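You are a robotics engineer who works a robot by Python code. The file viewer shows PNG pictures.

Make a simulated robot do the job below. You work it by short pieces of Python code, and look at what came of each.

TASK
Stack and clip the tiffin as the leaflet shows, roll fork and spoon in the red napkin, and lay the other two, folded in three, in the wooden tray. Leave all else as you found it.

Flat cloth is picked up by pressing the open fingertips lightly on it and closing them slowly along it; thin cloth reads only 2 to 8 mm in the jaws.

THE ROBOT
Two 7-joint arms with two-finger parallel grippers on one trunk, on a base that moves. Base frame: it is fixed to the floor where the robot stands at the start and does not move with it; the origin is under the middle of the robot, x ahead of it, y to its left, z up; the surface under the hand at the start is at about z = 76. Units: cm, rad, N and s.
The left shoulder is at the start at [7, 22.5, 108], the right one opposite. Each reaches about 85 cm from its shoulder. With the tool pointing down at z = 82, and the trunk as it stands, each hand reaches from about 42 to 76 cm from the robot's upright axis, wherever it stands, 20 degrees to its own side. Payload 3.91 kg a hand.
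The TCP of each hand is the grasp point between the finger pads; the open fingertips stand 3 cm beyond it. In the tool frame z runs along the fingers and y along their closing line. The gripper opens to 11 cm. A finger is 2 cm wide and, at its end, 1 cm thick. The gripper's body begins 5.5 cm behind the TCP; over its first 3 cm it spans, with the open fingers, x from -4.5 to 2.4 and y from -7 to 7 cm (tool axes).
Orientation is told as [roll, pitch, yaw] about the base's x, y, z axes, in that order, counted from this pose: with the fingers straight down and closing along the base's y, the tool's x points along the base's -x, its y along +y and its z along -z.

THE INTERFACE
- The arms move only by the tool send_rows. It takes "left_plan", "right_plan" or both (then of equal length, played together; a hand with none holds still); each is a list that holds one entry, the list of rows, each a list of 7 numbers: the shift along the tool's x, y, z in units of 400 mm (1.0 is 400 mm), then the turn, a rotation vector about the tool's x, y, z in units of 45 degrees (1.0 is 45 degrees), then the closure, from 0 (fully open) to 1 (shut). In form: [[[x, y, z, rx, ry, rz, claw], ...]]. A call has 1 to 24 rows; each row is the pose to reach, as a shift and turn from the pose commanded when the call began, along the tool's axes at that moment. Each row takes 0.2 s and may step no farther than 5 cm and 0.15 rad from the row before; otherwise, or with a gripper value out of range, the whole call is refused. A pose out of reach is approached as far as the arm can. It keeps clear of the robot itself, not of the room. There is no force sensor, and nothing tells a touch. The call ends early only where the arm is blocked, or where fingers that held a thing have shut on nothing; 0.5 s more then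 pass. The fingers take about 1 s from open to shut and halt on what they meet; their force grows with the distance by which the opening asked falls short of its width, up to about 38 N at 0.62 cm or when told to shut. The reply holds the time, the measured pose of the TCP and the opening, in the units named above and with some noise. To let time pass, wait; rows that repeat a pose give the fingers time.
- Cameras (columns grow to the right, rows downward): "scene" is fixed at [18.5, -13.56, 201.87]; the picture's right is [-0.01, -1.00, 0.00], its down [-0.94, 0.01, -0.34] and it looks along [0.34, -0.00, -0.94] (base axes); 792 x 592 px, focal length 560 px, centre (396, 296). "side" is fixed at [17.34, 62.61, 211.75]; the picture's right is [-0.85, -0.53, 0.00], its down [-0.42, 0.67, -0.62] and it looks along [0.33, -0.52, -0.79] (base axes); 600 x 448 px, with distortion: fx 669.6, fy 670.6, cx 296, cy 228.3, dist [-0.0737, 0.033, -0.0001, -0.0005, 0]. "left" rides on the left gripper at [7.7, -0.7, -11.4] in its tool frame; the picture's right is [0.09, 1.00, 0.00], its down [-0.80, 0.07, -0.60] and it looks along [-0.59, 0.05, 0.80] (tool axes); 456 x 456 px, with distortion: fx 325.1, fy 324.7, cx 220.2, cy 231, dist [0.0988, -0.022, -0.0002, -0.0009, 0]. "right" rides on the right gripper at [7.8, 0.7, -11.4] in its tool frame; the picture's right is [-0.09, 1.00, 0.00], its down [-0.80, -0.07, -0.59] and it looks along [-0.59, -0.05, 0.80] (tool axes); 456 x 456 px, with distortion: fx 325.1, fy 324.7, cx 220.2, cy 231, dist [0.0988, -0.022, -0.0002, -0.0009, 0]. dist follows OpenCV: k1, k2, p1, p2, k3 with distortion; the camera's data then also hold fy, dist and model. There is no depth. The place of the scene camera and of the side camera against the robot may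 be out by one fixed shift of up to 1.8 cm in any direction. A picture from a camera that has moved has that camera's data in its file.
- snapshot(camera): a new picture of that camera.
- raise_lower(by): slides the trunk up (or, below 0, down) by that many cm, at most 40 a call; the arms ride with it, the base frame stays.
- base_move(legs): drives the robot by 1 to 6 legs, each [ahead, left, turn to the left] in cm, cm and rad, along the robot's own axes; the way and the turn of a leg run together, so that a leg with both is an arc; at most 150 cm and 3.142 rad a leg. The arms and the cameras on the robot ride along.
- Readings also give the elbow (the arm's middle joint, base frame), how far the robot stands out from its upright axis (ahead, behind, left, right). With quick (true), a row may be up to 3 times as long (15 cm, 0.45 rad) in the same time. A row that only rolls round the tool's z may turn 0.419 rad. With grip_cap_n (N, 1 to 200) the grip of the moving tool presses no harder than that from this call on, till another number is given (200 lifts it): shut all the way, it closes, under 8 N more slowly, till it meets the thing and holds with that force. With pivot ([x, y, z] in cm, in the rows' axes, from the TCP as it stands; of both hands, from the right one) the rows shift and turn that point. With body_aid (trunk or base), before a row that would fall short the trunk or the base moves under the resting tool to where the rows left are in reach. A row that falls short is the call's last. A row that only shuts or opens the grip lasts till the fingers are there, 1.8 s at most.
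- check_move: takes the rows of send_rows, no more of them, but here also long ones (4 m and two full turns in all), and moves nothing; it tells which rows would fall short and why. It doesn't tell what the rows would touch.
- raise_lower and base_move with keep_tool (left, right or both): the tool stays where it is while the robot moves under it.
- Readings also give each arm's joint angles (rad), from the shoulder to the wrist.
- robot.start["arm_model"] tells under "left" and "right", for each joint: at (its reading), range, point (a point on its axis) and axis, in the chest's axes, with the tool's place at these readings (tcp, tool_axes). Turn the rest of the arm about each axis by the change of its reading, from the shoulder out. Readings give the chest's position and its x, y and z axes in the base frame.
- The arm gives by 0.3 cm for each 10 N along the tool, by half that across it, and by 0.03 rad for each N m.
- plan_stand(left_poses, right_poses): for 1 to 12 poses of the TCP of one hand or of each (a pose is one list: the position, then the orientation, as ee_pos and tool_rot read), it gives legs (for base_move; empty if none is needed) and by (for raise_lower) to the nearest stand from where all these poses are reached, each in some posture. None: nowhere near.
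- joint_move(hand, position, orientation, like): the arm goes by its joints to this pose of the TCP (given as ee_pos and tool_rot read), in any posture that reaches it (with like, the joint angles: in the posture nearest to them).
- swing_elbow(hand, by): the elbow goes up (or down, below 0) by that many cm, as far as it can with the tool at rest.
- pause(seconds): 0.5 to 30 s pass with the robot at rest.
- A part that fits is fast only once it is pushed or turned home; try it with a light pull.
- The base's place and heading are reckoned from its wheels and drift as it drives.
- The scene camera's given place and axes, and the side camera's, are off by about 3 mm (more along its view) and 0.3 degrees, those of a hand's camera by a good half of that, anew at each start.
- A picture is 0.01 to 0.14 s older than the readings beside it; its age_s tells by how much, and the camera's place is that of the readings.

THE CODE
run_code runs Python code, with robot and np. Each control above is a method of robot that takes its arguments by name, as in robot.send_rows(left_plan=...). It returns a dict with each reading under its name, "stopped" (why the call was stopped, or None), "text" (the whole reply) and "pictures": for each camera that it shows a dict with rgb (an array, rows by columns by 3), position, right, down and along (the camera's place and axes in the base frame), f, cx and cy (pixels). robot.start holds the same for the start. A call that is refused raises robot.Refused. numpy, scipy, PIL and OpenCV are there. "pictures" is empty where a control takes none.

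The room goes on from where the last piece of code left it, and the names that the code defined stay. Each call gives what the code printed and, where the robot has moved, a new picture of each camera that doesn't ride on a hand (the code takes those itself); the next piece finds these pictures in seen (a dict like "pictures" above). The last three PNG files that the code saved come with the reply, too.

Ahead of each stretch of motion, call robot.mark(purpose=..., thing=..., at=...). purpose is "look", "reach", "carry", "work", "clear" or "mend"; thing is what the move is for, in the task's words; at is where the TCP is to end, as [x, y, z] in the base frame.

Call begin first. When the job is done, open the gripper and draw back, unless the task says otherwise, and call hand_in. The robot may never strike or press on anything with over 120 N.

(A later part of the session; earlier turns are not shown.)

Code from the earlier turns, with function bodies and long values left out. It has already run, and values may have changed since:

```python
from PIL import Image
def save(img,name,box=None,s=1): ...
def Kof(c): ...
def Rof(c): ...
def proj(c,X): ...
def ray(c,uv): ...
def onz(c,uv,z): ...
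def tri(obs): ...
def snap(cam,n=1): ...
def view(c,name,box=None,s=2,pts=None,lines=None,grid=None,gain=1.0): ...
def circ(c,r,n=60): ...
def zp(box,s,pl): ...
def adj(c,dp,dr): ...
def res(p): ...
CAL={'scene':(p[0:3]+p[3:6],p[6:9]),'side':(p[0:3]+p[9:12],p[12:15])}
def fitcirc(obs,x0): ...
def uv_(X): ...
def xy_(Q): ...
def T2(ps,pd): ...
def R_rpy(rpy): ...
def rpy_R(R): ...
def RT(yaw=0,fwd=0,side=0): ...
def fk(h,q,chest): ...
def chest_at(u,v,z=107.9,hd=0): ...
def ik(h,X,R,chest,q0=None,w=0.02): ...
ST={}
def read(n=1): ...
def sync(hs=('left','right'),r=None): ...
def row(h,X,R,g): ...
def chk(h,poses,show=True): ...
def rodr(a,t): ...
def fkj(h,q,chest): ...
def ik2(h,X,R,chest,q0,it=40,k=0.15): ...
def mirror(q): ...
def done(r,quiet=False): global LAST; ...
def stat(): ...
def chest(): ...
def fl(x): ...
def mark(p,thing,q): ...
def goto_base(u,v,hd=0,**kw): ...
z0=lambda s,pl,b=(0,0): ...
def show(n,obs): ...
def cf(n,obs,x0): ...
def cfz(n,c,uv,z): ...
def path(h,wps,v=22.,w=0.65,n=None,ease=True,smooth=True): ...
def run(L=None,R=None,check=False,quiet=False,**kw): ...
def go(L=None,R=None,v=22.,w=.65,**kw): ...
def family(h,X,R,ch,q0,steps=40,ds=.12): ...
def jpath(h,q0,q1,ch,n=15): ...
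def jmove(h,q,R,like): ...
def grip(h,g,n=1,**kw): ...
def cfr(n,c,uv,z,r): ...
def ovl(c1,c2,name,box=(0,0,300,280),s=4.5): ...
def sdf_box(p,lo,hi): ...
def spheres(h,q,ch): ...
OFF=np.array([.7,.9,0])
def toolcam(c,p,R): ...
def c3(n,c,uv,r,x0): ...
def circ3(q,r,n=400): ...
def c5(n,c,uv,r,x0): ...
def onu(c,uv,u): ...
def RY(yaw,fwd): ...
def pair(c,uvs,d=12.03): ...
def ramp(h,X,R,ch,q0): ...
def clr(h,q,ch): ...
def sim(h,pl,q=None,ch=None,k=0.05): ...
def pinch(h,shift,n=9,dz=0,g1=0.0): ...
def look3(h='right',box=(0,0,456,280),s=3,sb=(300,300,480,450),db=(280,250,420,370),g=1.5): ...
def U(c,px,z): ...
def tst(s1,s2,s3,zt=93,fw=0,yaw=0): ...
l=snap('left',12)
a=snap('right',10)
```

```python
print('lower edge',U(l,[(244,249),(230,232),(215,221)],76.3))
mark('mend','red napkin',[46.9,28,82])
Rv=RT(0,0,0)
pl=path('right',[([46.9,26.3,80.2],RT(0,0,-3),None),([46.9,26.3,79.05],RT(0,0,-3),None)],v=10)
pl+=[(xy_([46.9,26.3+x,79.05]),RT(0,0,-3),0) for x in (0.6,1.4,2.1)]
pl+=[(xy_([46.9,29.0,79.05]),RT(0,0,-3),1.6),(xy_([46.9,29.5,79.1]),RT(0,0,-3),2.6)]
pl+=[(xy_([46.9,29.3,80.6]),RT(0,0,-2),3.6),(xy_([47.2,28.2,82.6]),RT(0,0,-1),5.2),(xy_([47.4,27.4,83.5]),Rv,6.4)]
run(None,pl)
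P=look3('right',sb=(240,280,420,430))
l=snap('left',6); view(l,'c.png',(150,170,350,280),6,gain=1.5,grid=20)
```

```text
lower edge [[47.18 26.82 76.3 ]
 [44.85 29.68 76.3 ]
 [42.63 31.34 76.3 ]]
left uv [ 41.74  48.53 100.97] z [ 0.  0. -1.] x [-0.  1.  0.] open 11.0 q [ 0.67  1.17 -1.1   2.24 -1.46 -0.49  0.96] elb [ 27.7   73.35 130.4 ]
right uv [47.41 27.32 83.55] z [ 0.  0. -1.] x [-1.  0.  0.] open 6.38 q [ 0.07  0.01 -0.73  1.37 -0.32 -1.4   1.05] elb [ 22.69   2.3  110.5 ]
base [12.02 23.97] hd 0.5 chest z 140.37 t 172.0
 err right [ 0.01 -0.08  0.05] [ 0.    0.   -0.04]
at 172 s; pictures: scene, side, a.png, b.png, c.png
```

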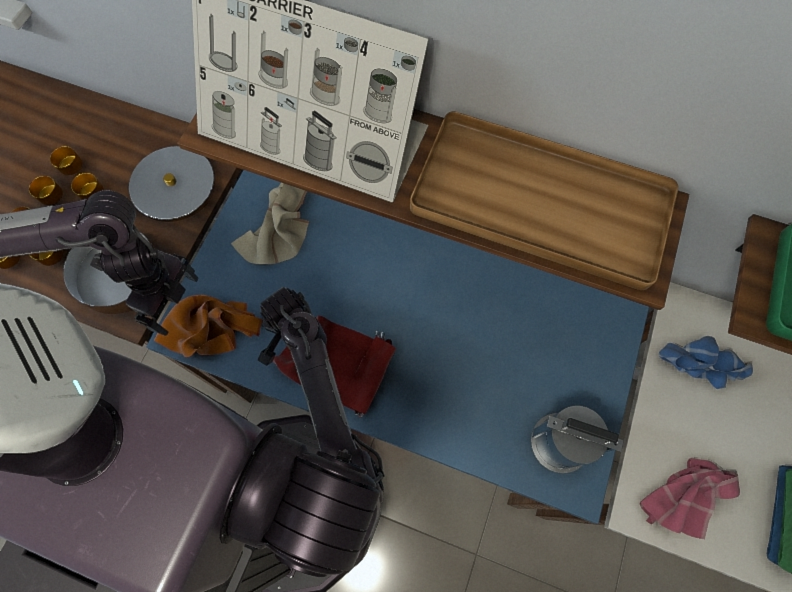

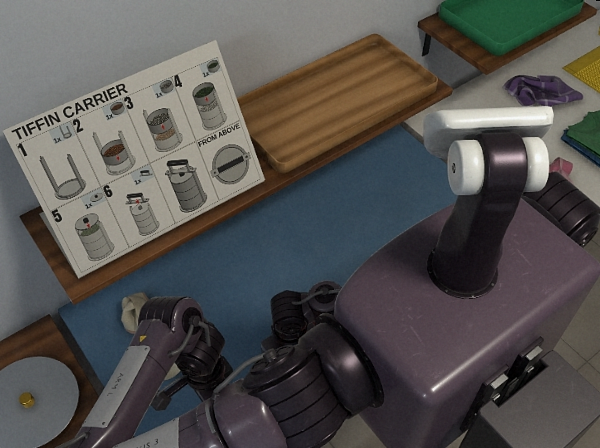

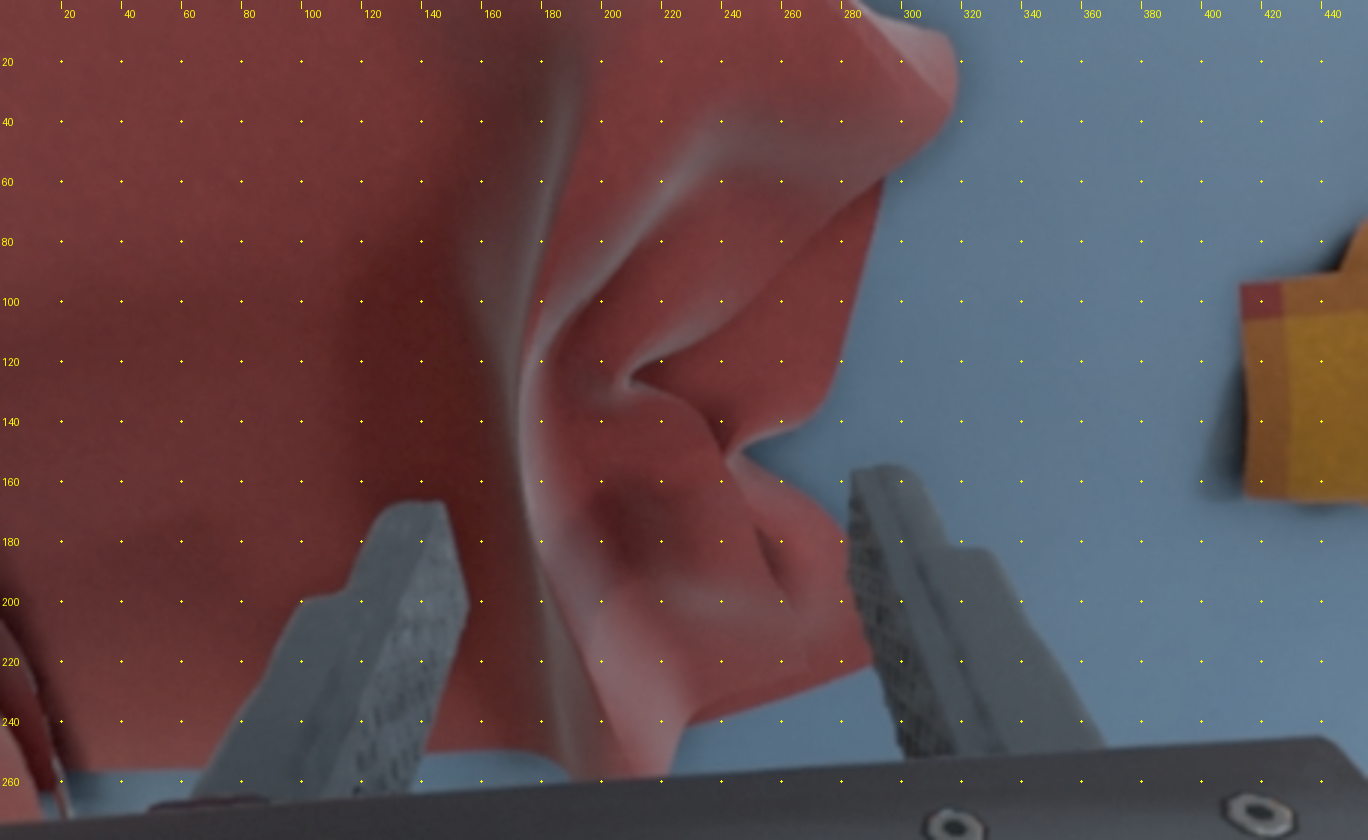

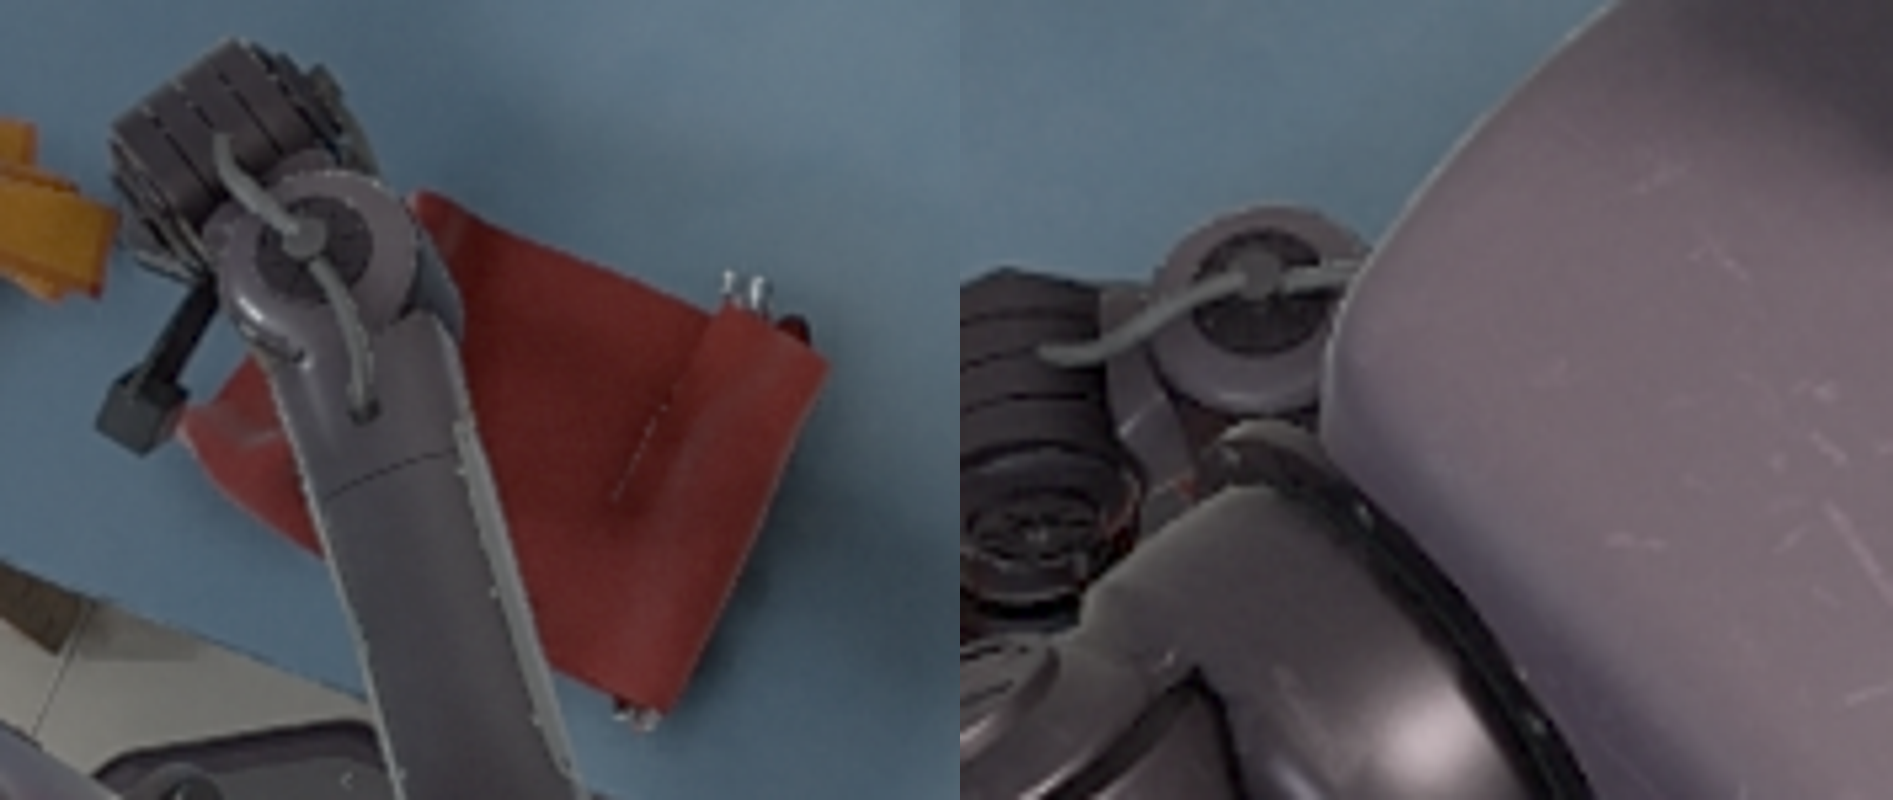

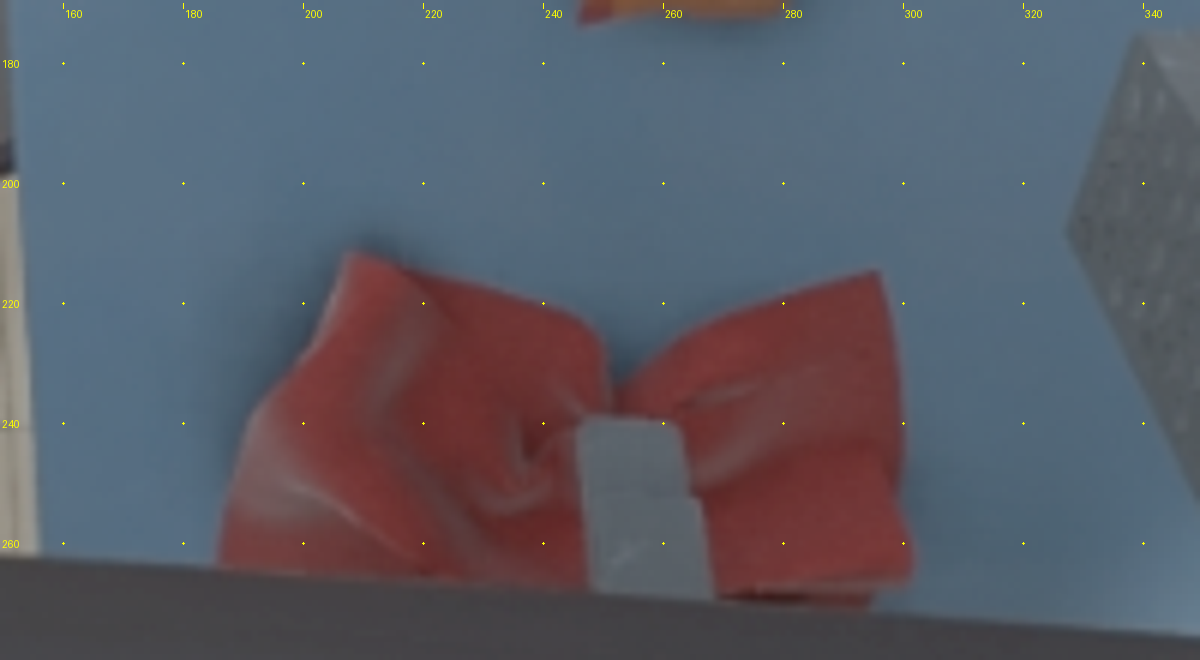

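```python
a=snap('right',10); l=snap('left',10)
for nm,pa,pl_ in [('near corner',(317,22),(209,212)),('top pleat',(207,127),(237,245)),('low pleat',(243,152),(252,238)),('low edge',(272,135),(247,223))]:
    X=tri([(a,pa),(l,pl_)]); print(nm,X if not isinstance(X,np.ndarray) else uv_(X))
print('lower edge',U(a,[(294,58),(285,100),(276,130),(262,165),(282,180),(290,221)],76.3))
print('far corner l',U(l,[(295,214),(270,222),(301,266)],76.3))
for z in (78,79,80): print(z,'ridge',U(a,[(190,20),(174,120),(174,160),(185,195),(210,255)],z))
print('top edge',U(a,[(290,58),(245,98),(235,135),(255,180),(265,205)],77))
print('flap',U(a,[(0,205),(15,250),(21,268)],77.6))
sc=adj(P[1],*CAL['scene']); f=lambda x,y:(240+x/5.333-.5,280+y/5.333-.5)
print('scene',U(sc,[f(828,367),f(660,712),f(622,712),f(645,720),f(745,282),f(793,318),f(725,308),f(618,495)],77.4)+OFF)
view(a,'a.png',(140,0,340,270),4.5,gain=2.0,grid=20)
```

```text
near corner (array([50.6 , 15.38, 76.02]), [array([-0.1,  0.8]), array([-0.2, -0. ])])
top pleat (array([52.76,  8.24, 75.33]), [array([ 0.2, -1. ]), array([0.4, 0.2])])
low pleat (array([55.09,  9.53, 75.94]), [array([-0.4,  2. ]), array([-0.8, -0.4])])
low edge (array([55.04, 11.59, 75.18]), [array([ 0.2, -0.7]), array([0.3, 0.1])])
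lower edge [[43.01 31.47 76.3 ]
 [44.96 31.11 76.3 ]
 [46.55 30.66 76.3 ]
 [48.66 29.83 76.3 ]
 [49.82 31.1  76.3 ]
 [53.09 31.74 76.3 ]]
far corner l [[53.11 33.37 76.3 ]
 [50.06 31.81 76.3 ]
 [56.07 24.29 76.3 ]]
78 ridge [[40.87 26.61 78.  ]
 [44.95 25.16 78.  ]
 [47.11 24.76 78.  ]
 [49.39 25.03 78.  ]
 [54.27 26.02 78.  ]]
79 ridge [[40.8  26.69 79.  ]
 [44.64 25.32 79.  ]
 [46.68 24.95 79.  ]
 [48.82 25.2  79.  ]
 [53.42 26.13 79.  ]]
80 ridge [[40.73 26.77 80.  ]
 [44.33 25.49 80.  ]
 [46.24 25.14 80.  ]
 [48.25 25.37 80.  ]
 [52.56 26.25 80.  ]]
top edge [[42.86 31.15 77.  ]
 [44.46 28.9  77.  ]
 [46.36 28.26 77.  ]
 [49.29 29.33 77.  ]
 [51.17 29.93 77.  ]]
flap [[49.42 13.7  77.6 ]
 [52.94 12.94 77.6 ]
 [54.57 12.61 77.6 ]]
scene [[54.49  7.07 77.4 ]
 [38.23  8.36 77.4 ]
 [37.67  9.84 77.4 ]
 [37.7   8.82 77.4 ]
 [56.78 11.82 77.4 ]
 [56.    9.27 77.4 ]
 [55.37 12.2  77.4 ]
 [46.08 13.44 77.4 ]]
at 172 s; pictures: a.png
```

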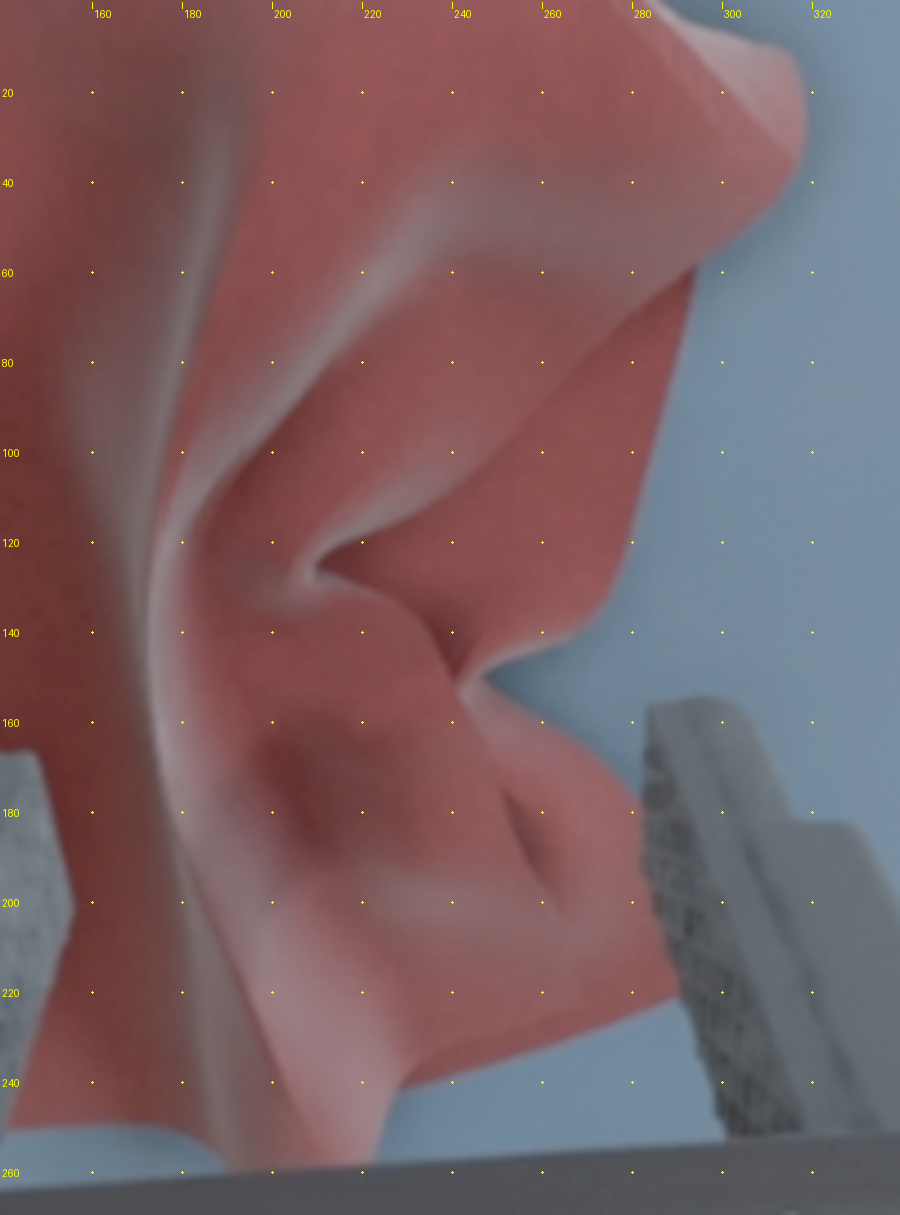

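```python
mark('mend','red napkin',[47.3,25.4,79])
R1=RT(0,0,-2.5)
go(R=[([47.3,29.7,82.6],R1,6.0),([47.3,29.2,80.6],R1,6.0),([47.3,28.15,78.9],R1,6.0)],v=9,quiet=True)
a0=snap('right',3)
run(None,pinch('right',[0,-2.6,0],n=6))
a=snap('right',4)
i1=view(a0,None,(100,20,360,260),3.3,gain=1.6,grid=20); i2=view(a,None,(100,20,360,260),3.3,gain=1.6,grid=20)
im=Image.new('RGB',(i1.width*2,i1.height)); im.paste(i1,(0,0)); im.paste(i2,(i1.width,0)); im.save('a.png')
l=snap('left',6); view(l,'c.png',(150,170,350,280),6,gain=1.5,grid=20)
```

```text
left uv [ 41.71  48.52 100.98] z [ 0.  0. -1.] x [-0.  1.  0.] open 11.0 q [ 0.67  1.17 -1.1   2.24 -1.46 -0.49  0.96] elb [ 27.71  73.34 130.4 ]
right uv [47.4  25.55 79.15] z [ 0.   -0.05 -1.  ] x [-1. -0. -0.] open 0.93 q [ 0.13  0.04 -0.8   1.21 -0.31 -1.29  1.09] elb [ 24.42   1.68 110.8 ]
base [12.02 23.97] hd 0.5 chest z 140.41 t 176.9
 err right [ 0.1  -0.    0.25] [-0.19 -0.17  0.25]
at 177 s; pictures: scene, side, a.png, c.png
```

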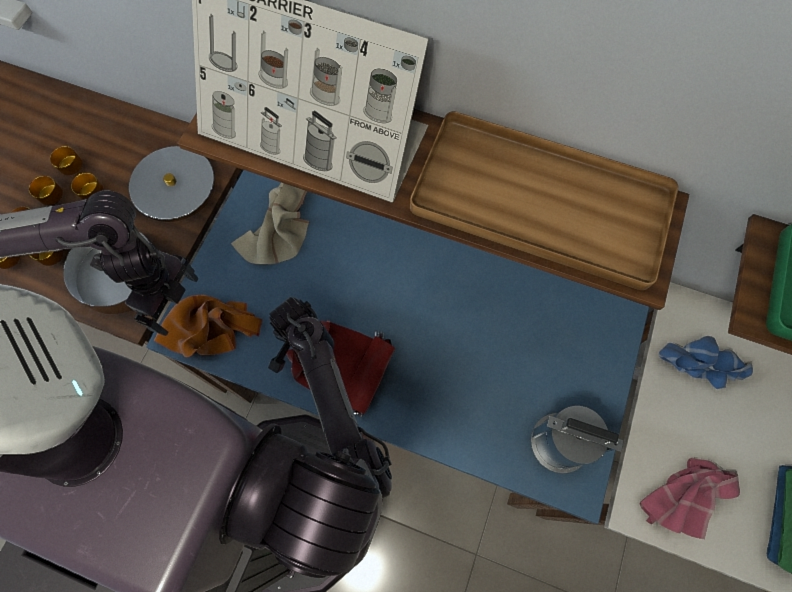

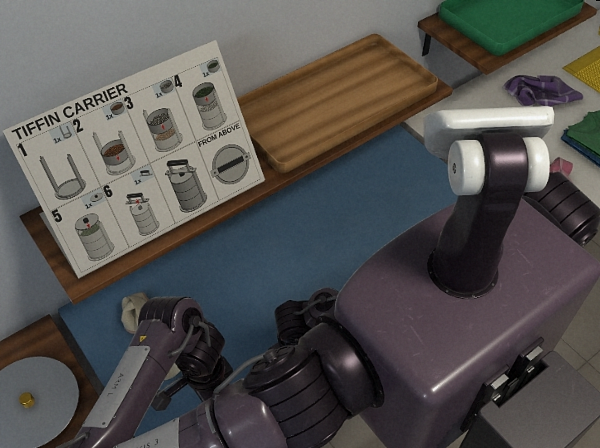

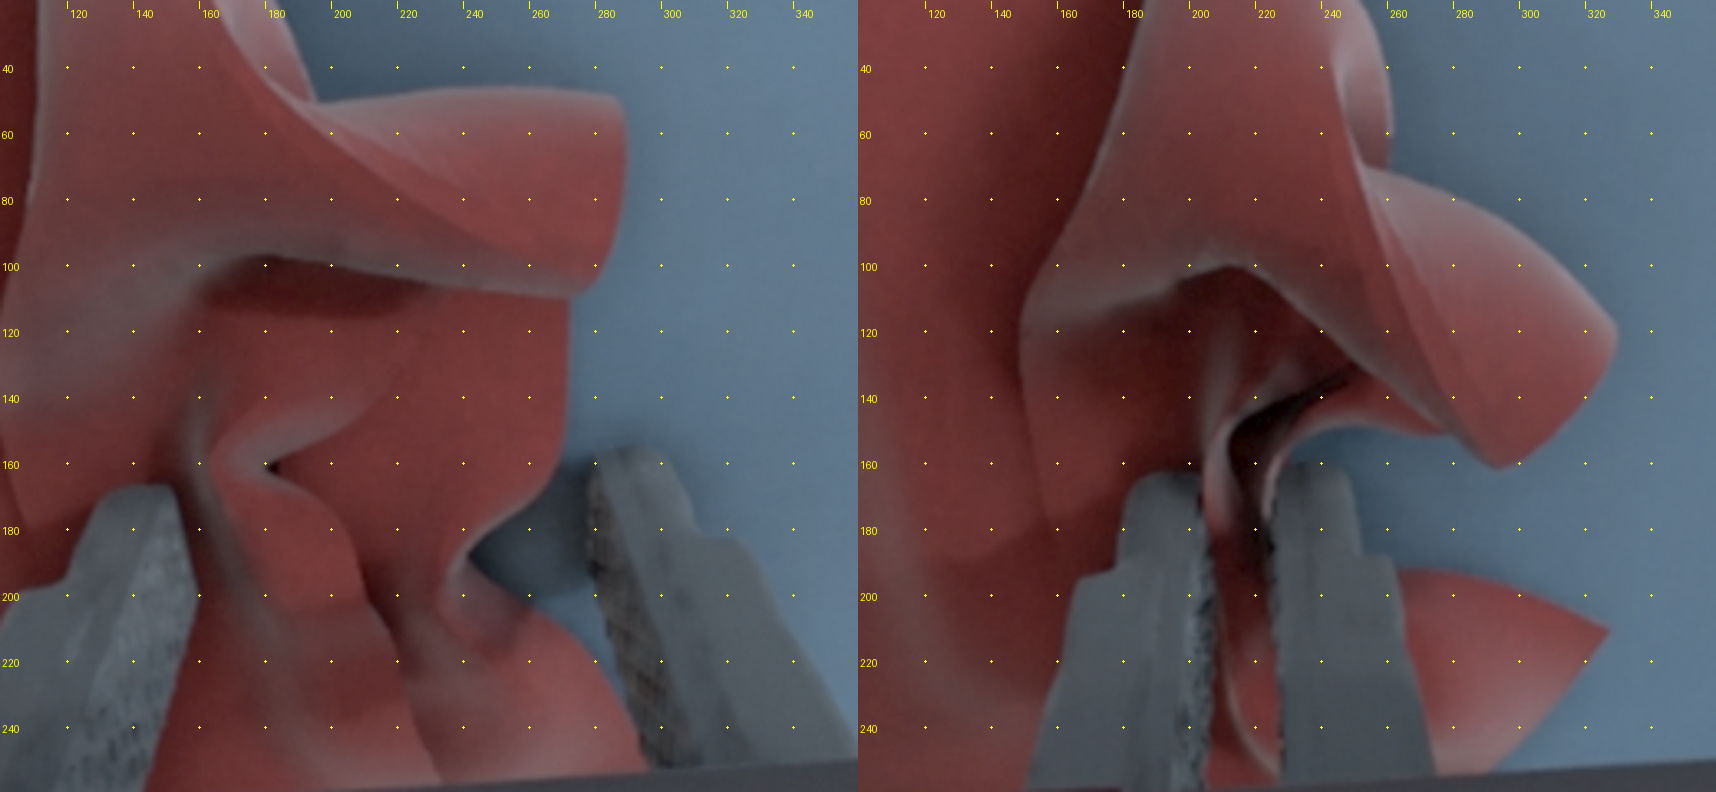

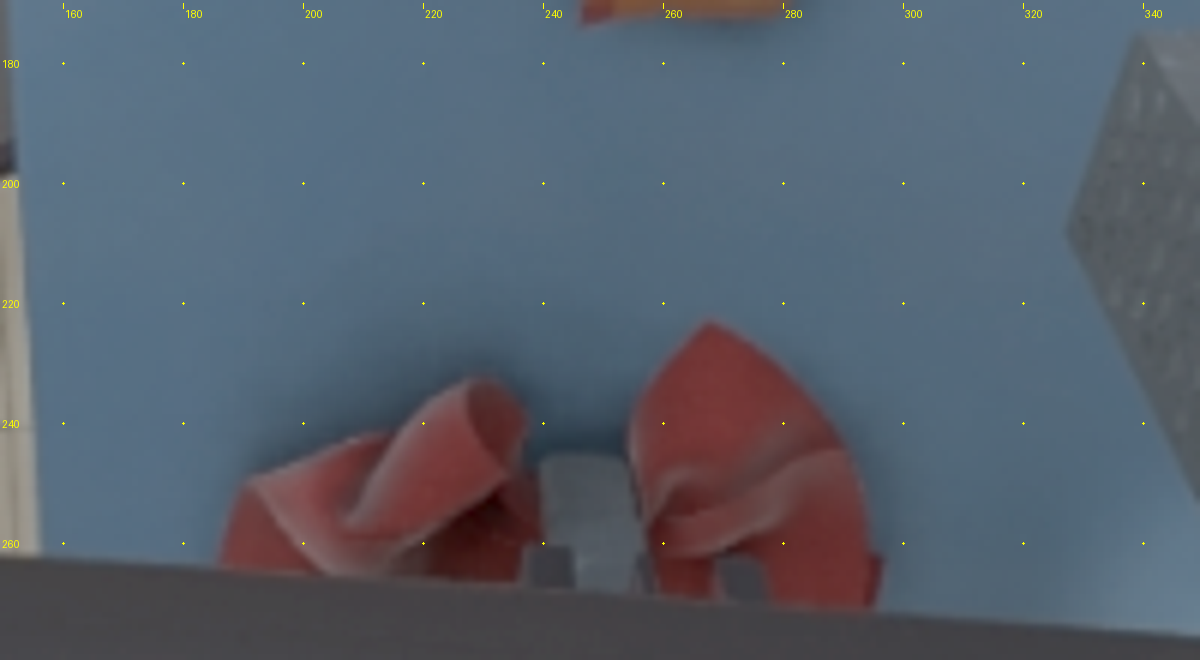

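```python
mark('work','red napkin',[47.0,-1,81])
def tipwp(u,v,z,side,g=None,fwd=0,yaw=0):
    R=RT(yaw,fwd,side); return (np.array([u,v,z])-3*uv_(R[:,2]),R,g)
wp=[tipwp(47.2,25.0,80.5,0),tipwp(47.0,22.3,85.8,3),tipwp(46.9,17.5,89,7),tipwp(46.9,12,89.8,12)]
go(R=wp,v=16)
P=look3('right',sb=(260,280,440,430))
l=snap('left',6); view(l,'c.png',(150,170,350,280),6,gain=1.5,grid=20)
```

```text
left uv [ 41.73  48.46 100.99] z [-0.  0. -1.] x [-0.  1.  0.] open 11.0 q [ 0.66  1.17 -1.1   2.24 -1.45 -0.49  0.95] elb [ 27.67  73.44 130.61]
right uv [46.88 11.24 92.77] z [-0.    0.21 -0.98] x [-1.  0.  0.] open 0.9 q [ 0.64  0.83 -1.23  1.87 -1.15 -0.52  2.32] elb [ 32.76 -19.43 123.6 ]
base [12.02 23.97] hd 0.5 chest z 140.49 t 180.6
 err right [-0.02 -0.14  0.04] [ 0.2   0.11 -0.04]
at 181 s; pictures: scene, side, a.png, b.png, c.png
```

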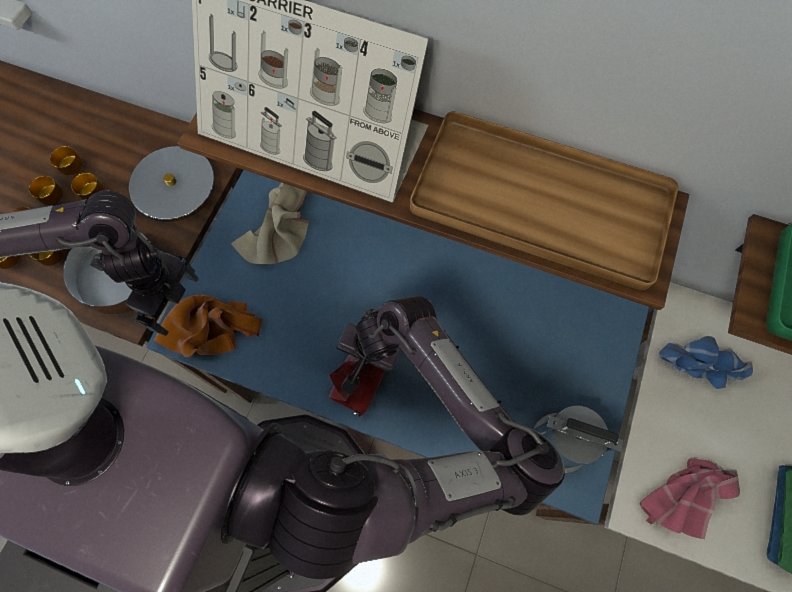

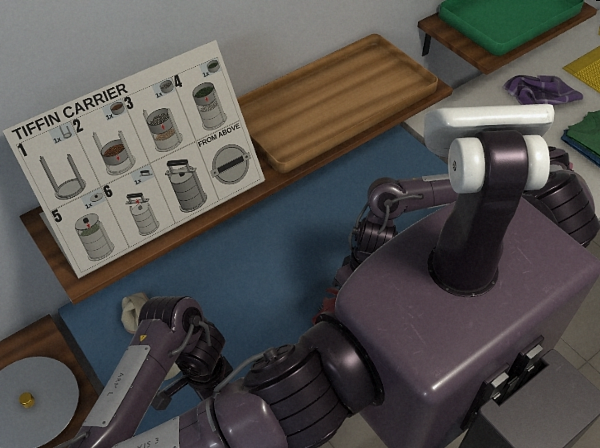

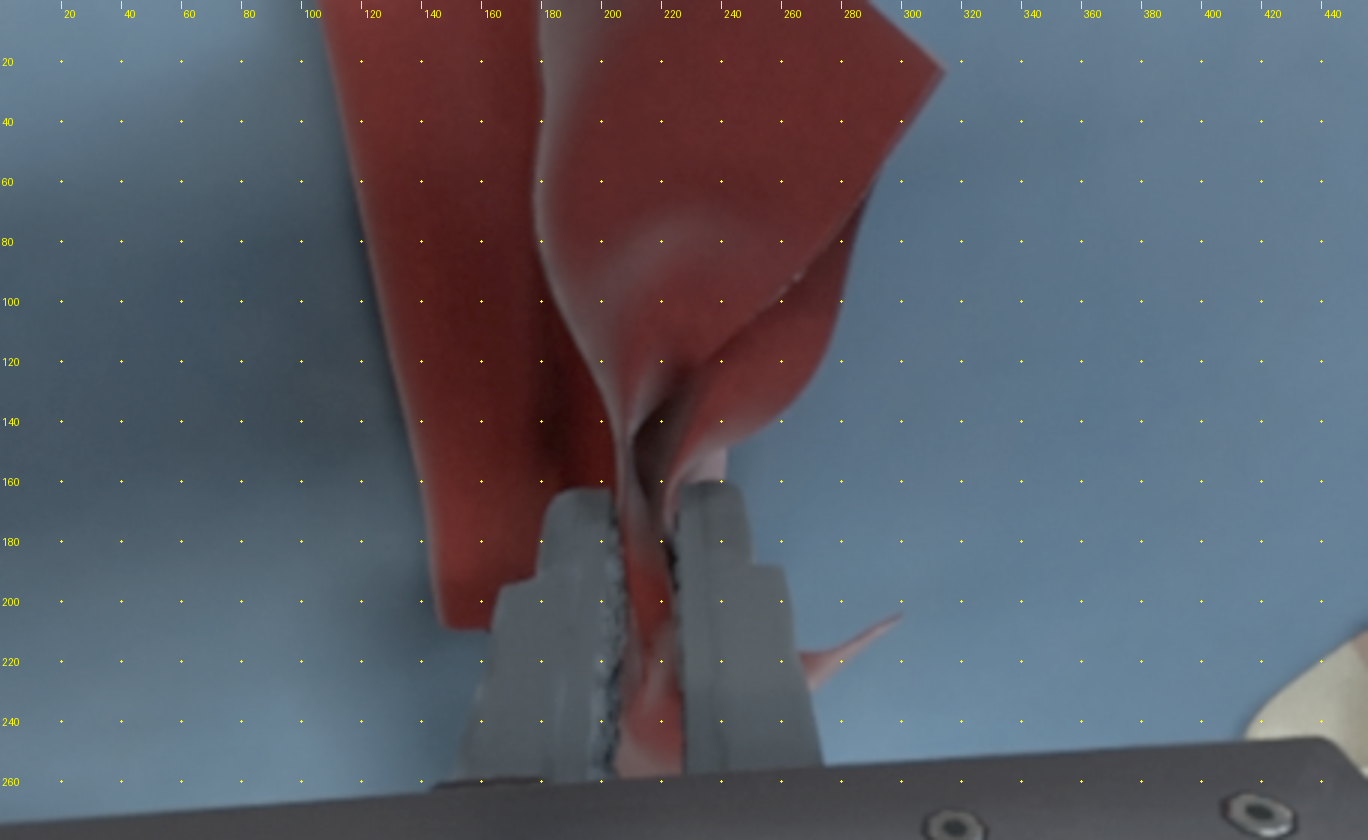

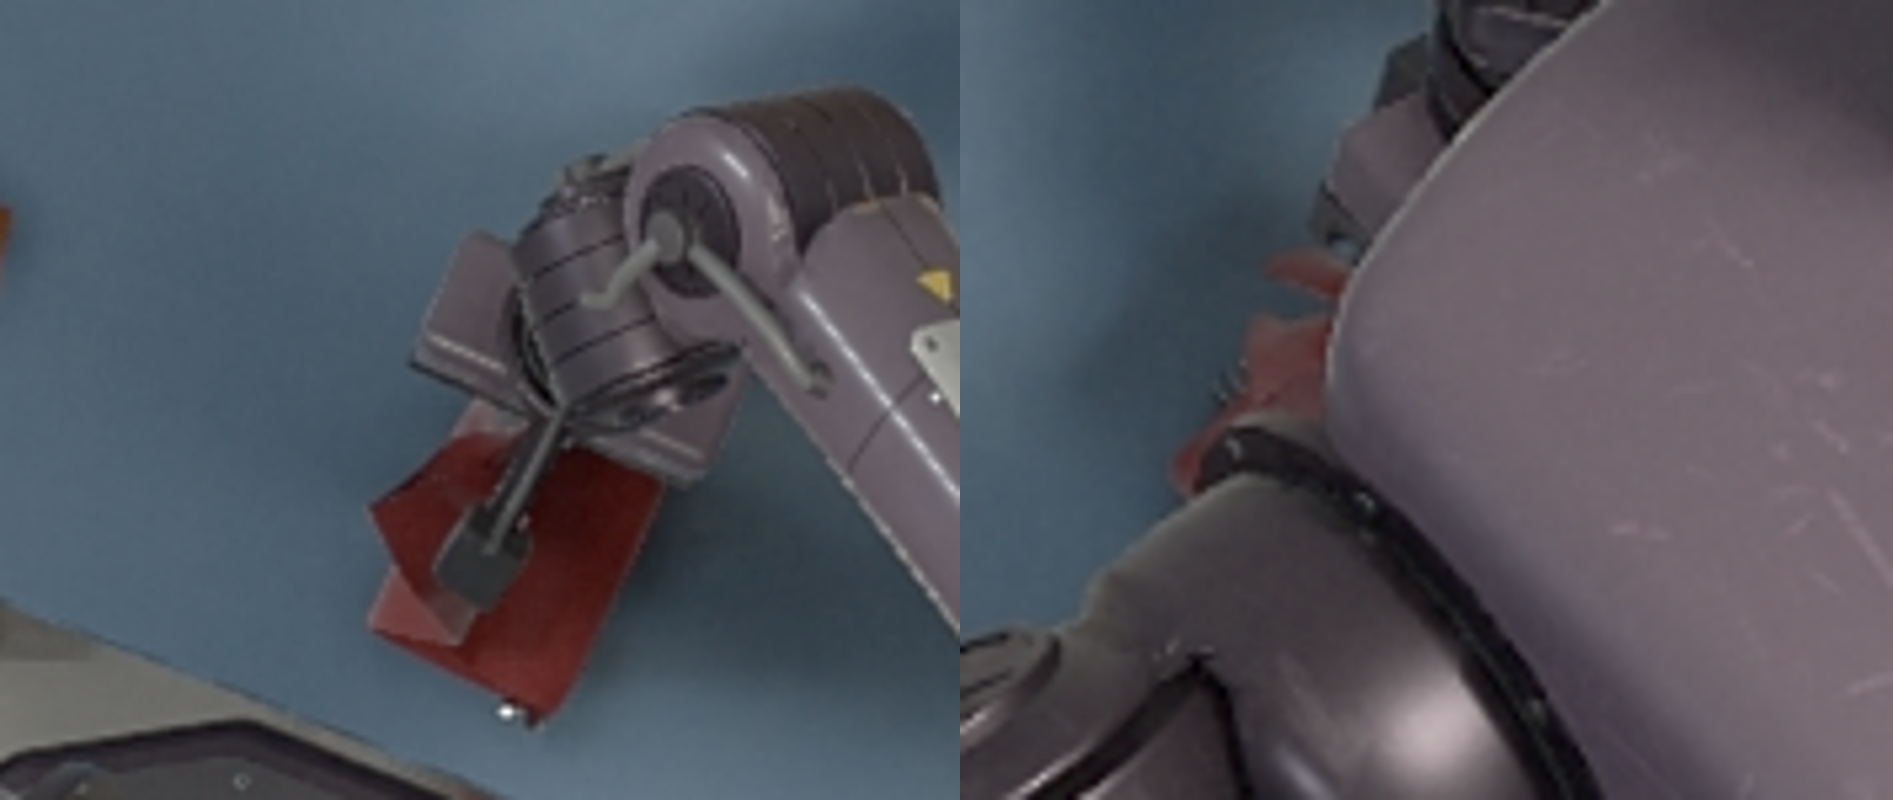

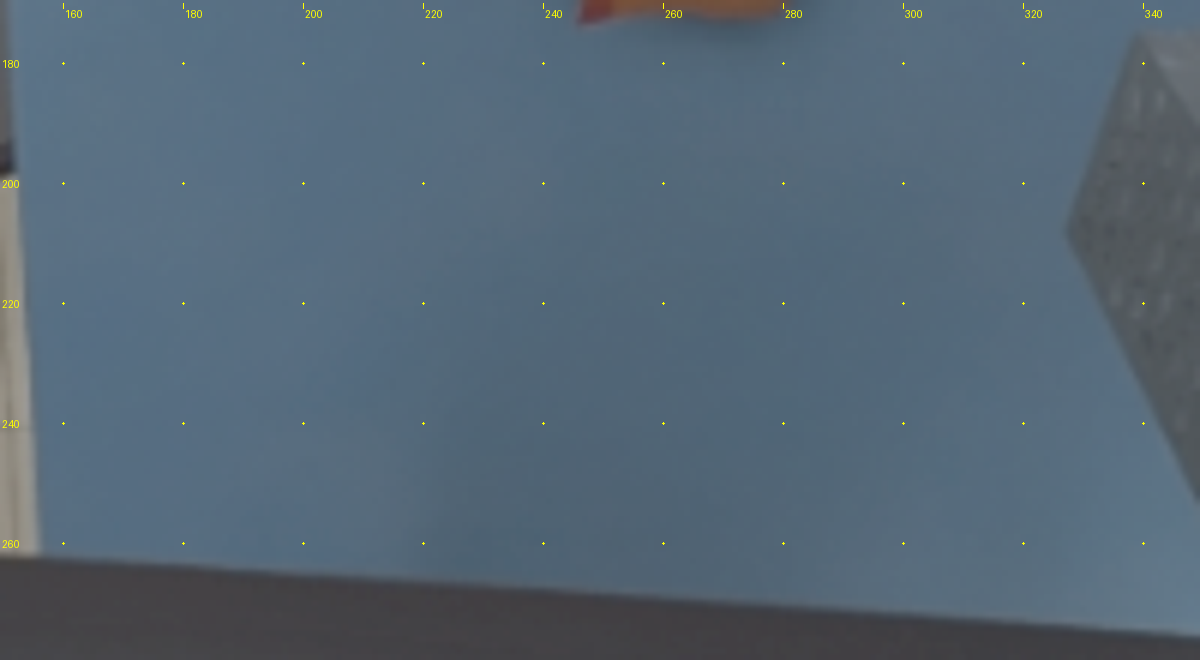

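```python
wp=[tipwp(46.9,7,88.3,22),tipwp(46.9,2.5,84.3,34),tipwp(46.9,0,80,44)]
pl=path('right',wp,v=16); print(sim('right',pl)[-1]); r=run(None,pl,check=True)
if 'every row' in r['text']:
    run(None,pl)
    P=look3('right',sb=(300,280,480,430),db=(280,220,420,340))
```

```text
([46.9, -2.1, 82.2], 0.0, 0.75, (17.8, 6.7), 123)
7 rows: every row is in reach
left uv [ 41.73  48.4  101.01] z [ 0.  0. -1.] x [-0.  1.  0.] open 11.0 q [ 0.67  1.17 -1.1   2.24 -1.46 -0.49  0.95] elb [ 27.67  73.44 130.5 ]
right uv [46.9  -2.3  82.25] z [ 0.    0.7  -0.72] x [-1. -0. -0.] open 0.3 q [ 0.44  0.98 -1.25  1.24 -0.7   0.48  1.6 ] elb [ 27.58 -22.39 124.1 ]
base [12.02 23.97] hd 0.5 chest z 140.43 t 183.3
 err right [ 0.   -0.21  0.09] [ 0.12 -0.29  0.02]
at 186 s; pictures: scene, side, a.png, b.png
```

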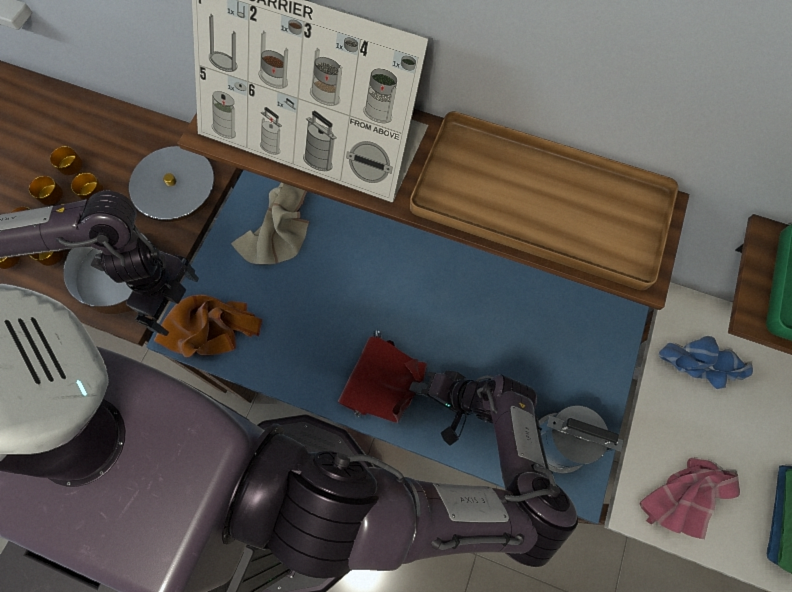

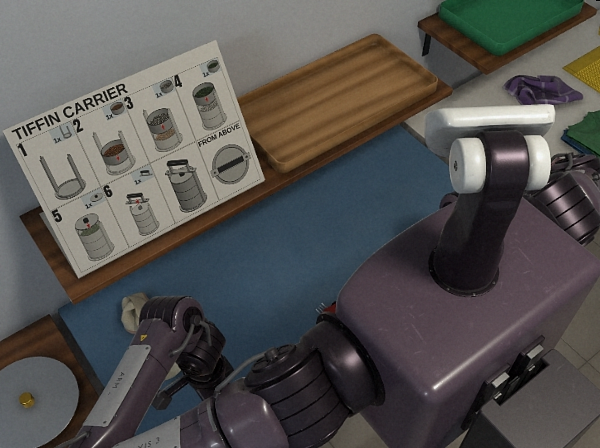

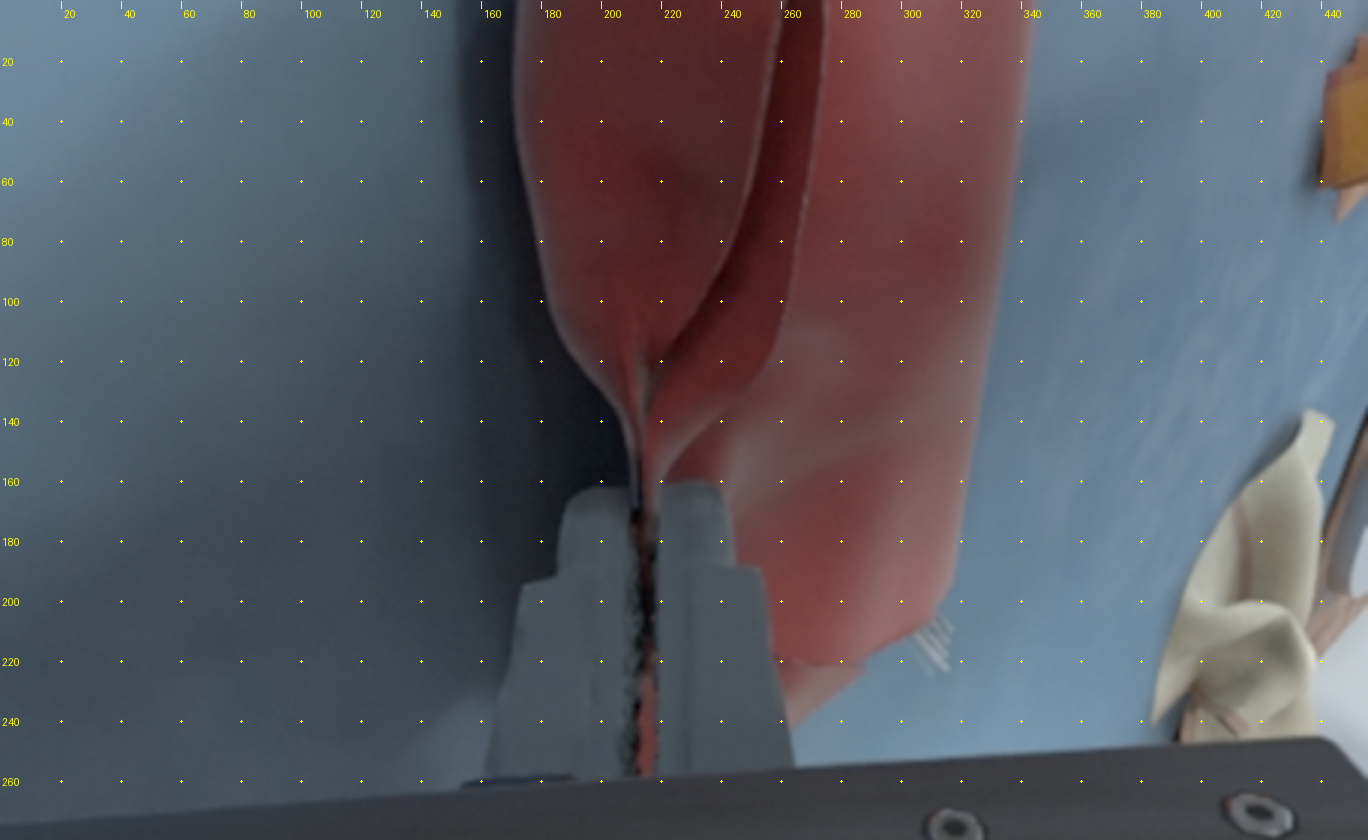

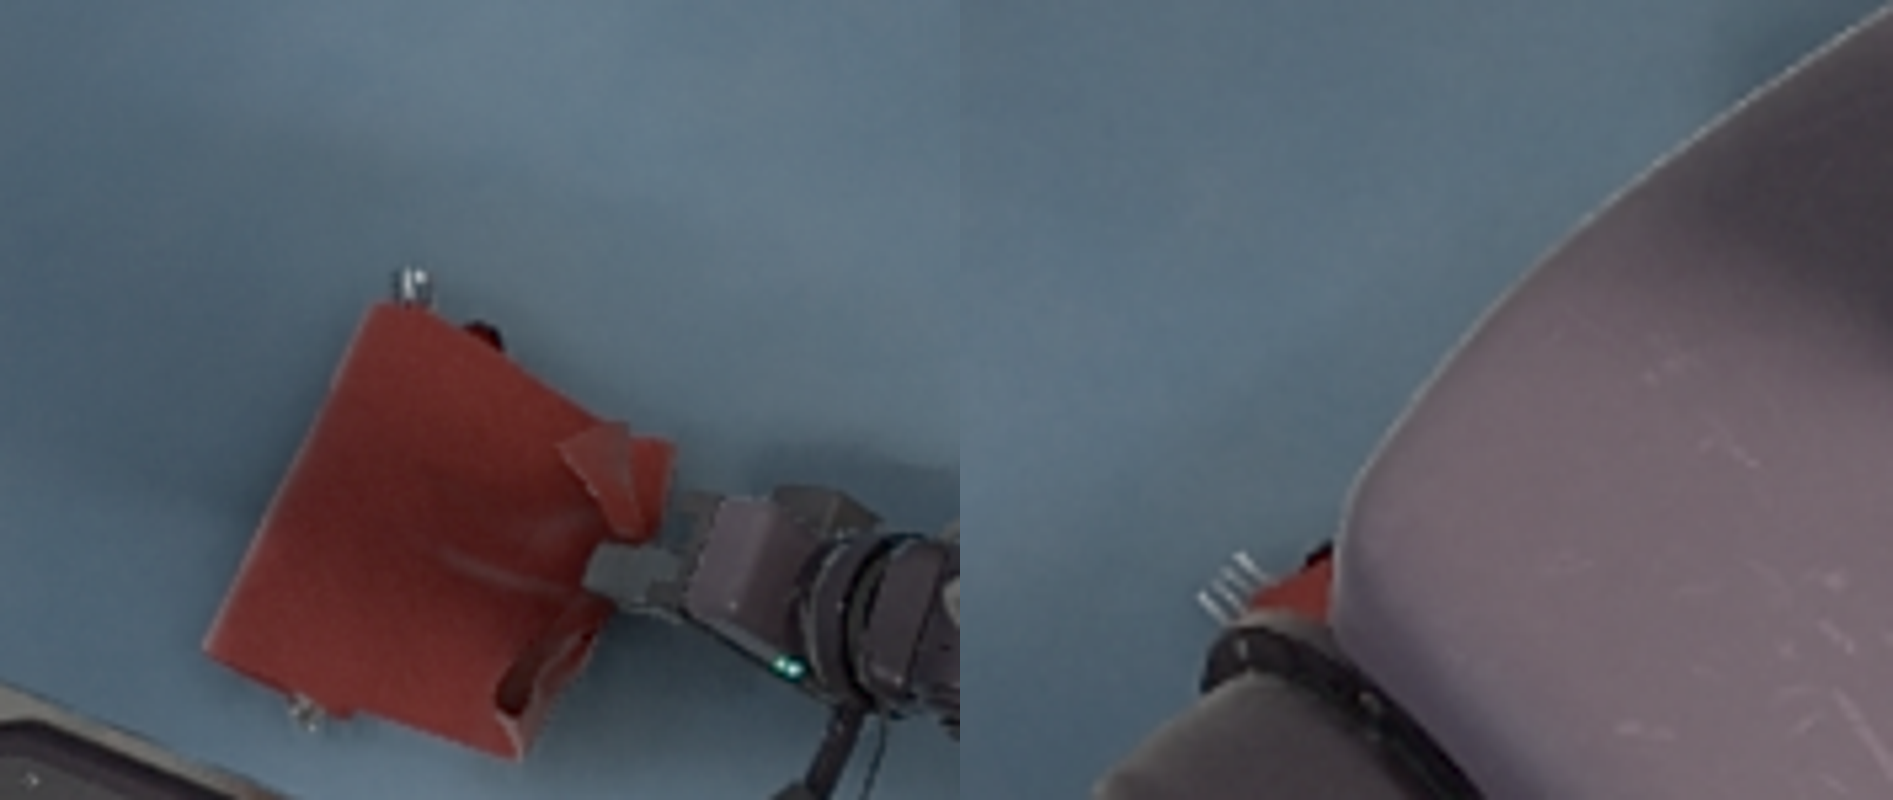

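```python
sc=adj(P[1],*CAL['scene']); f=lambda x,y:(300+x/5.333-.5,280+y/5.333-.5)
print('left fold',U(sc,[f(207,648),f(290,475),f(373,306)],77.2)+OFF)
print('handles',U(sc,[f(300,708),f(315,718)],77.2)+OFF,'inner fold',U(sc,[f(352,715)],77.0)+OFF,'tines',U(sc,[f(412,272)],78)+OFF,'spoon',U(sc,[f(485,325)],77.6)+OFF)
print('tail corners',U(sc,[f(520,760),f(676,442),f(560,445)],78)+OFF)
a=P[0]; print('left fold hand',U(a,[(344,0),(333,100),(317,190)],77.5))
view(P[1],'a.png',(330,320,440,430),10,gain=1.8)
```

```text
left fold [[38.74 14.58 77.2 ]
 [46.79 14.12 77.2 ]
 [55.02 13.57 77.2 ]]
handles [[37.81 10.   77.2 ]
 [37.65  9.26 77.2 ]] inner fold [[38.34  7.89 77.  ]] tines [[56.84 12.43 78.  ]] spoon [[55.84  8.65 77.6 ]]
tail corners [[38.96  0.66 78.  ]
 [53.8  -0.85 78.  ]
 [51.92  3.73 78.  ]]
left fold hand [[40.92 14.01 77.5 ]
 [46.96 14.36 77.5 ]
 [54.44 13.6  77.5 ]]
at 186 s; pictures: a.png
```

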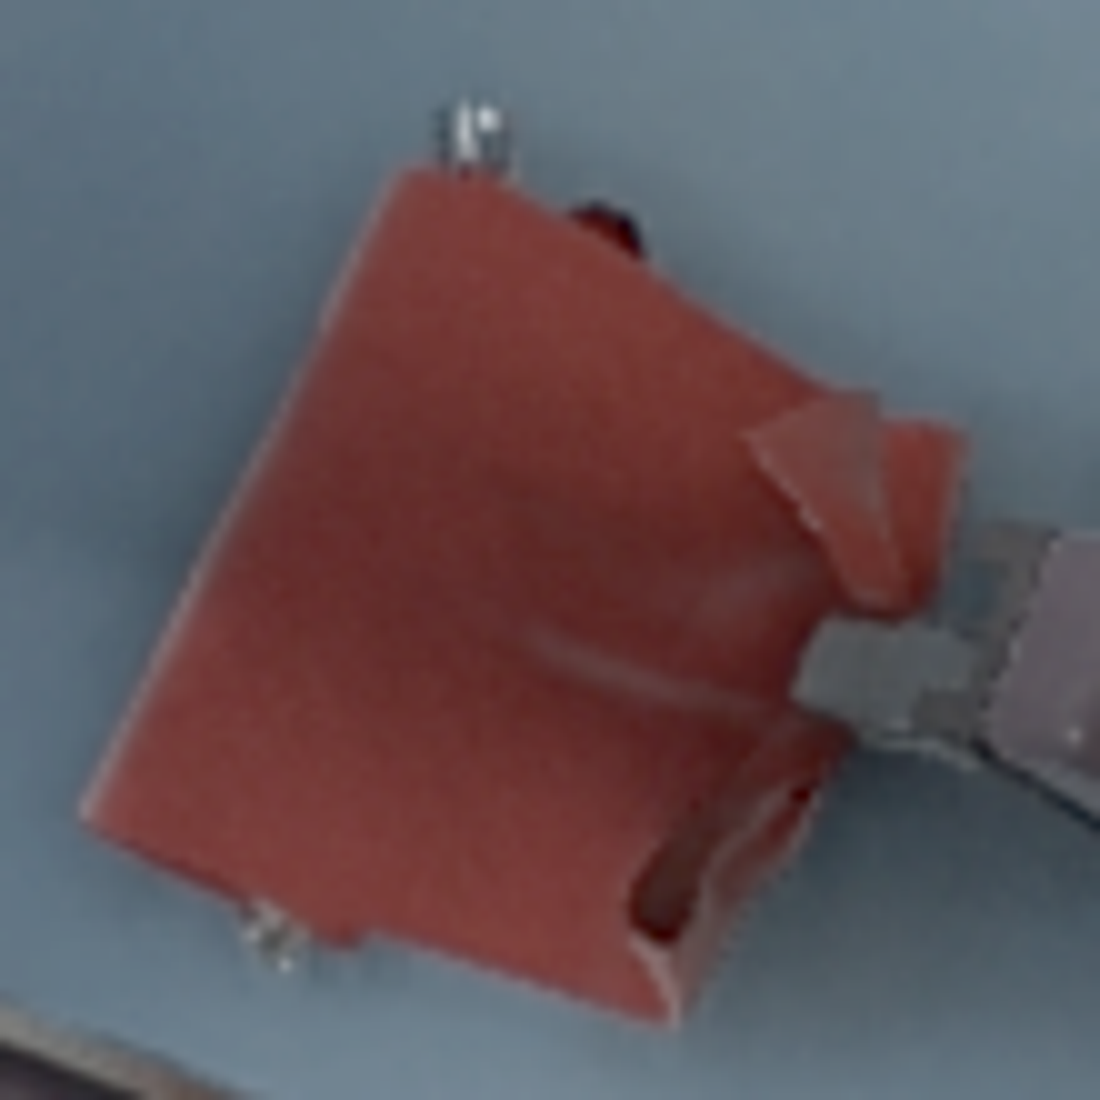

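```python
go(R=[tipwp(46.9,-2.0,78.3,46)],v=8,quiet=True)
mark('clear','red napkin',[47,5,90])
pl=[(ST['right']['p'],ST['right']['R'],2.0)]
ST['right']['g']=2.0
pl+=path('right',[tipwp(46.9,-5,79.6,42,2.6),tipwp(47,-4,84,25,5),([47,6,90],RT(0,0,0),9.0)],v=18)
ST['right']['g']=0
run(None,pl)
P=look3('right',sb=(300,280,480,430),db=(280,220,420,340))
```

```text
left uv [ 41.66  48.41 101.01] z [ 0.  0. -1.] x [-0.  1.  0.] open 11.0 q [ 0.66  1.17 -1.1   2.24 -1.45 -0.49  0.95] elb [ 27.67  73.44 130.6 ]
right uv [46.91  5.92 90.06] z [ 0. -0. -1.] x [-1.  0. -0.] open 9.0 q [ 0.66  0.81 -1.29  1.79 -1.24 -0.66  2.35] elb [ 33.25 -19.03 123.5 ]
base [12.02 23.97] hd 0.5 chest z 140.47 t 190.3
 err right [-0.09 -0.08  0.06] [-0.11 -0.29 -0.04]
at 190 s; pictures: scene, side, a.png, b.png
```

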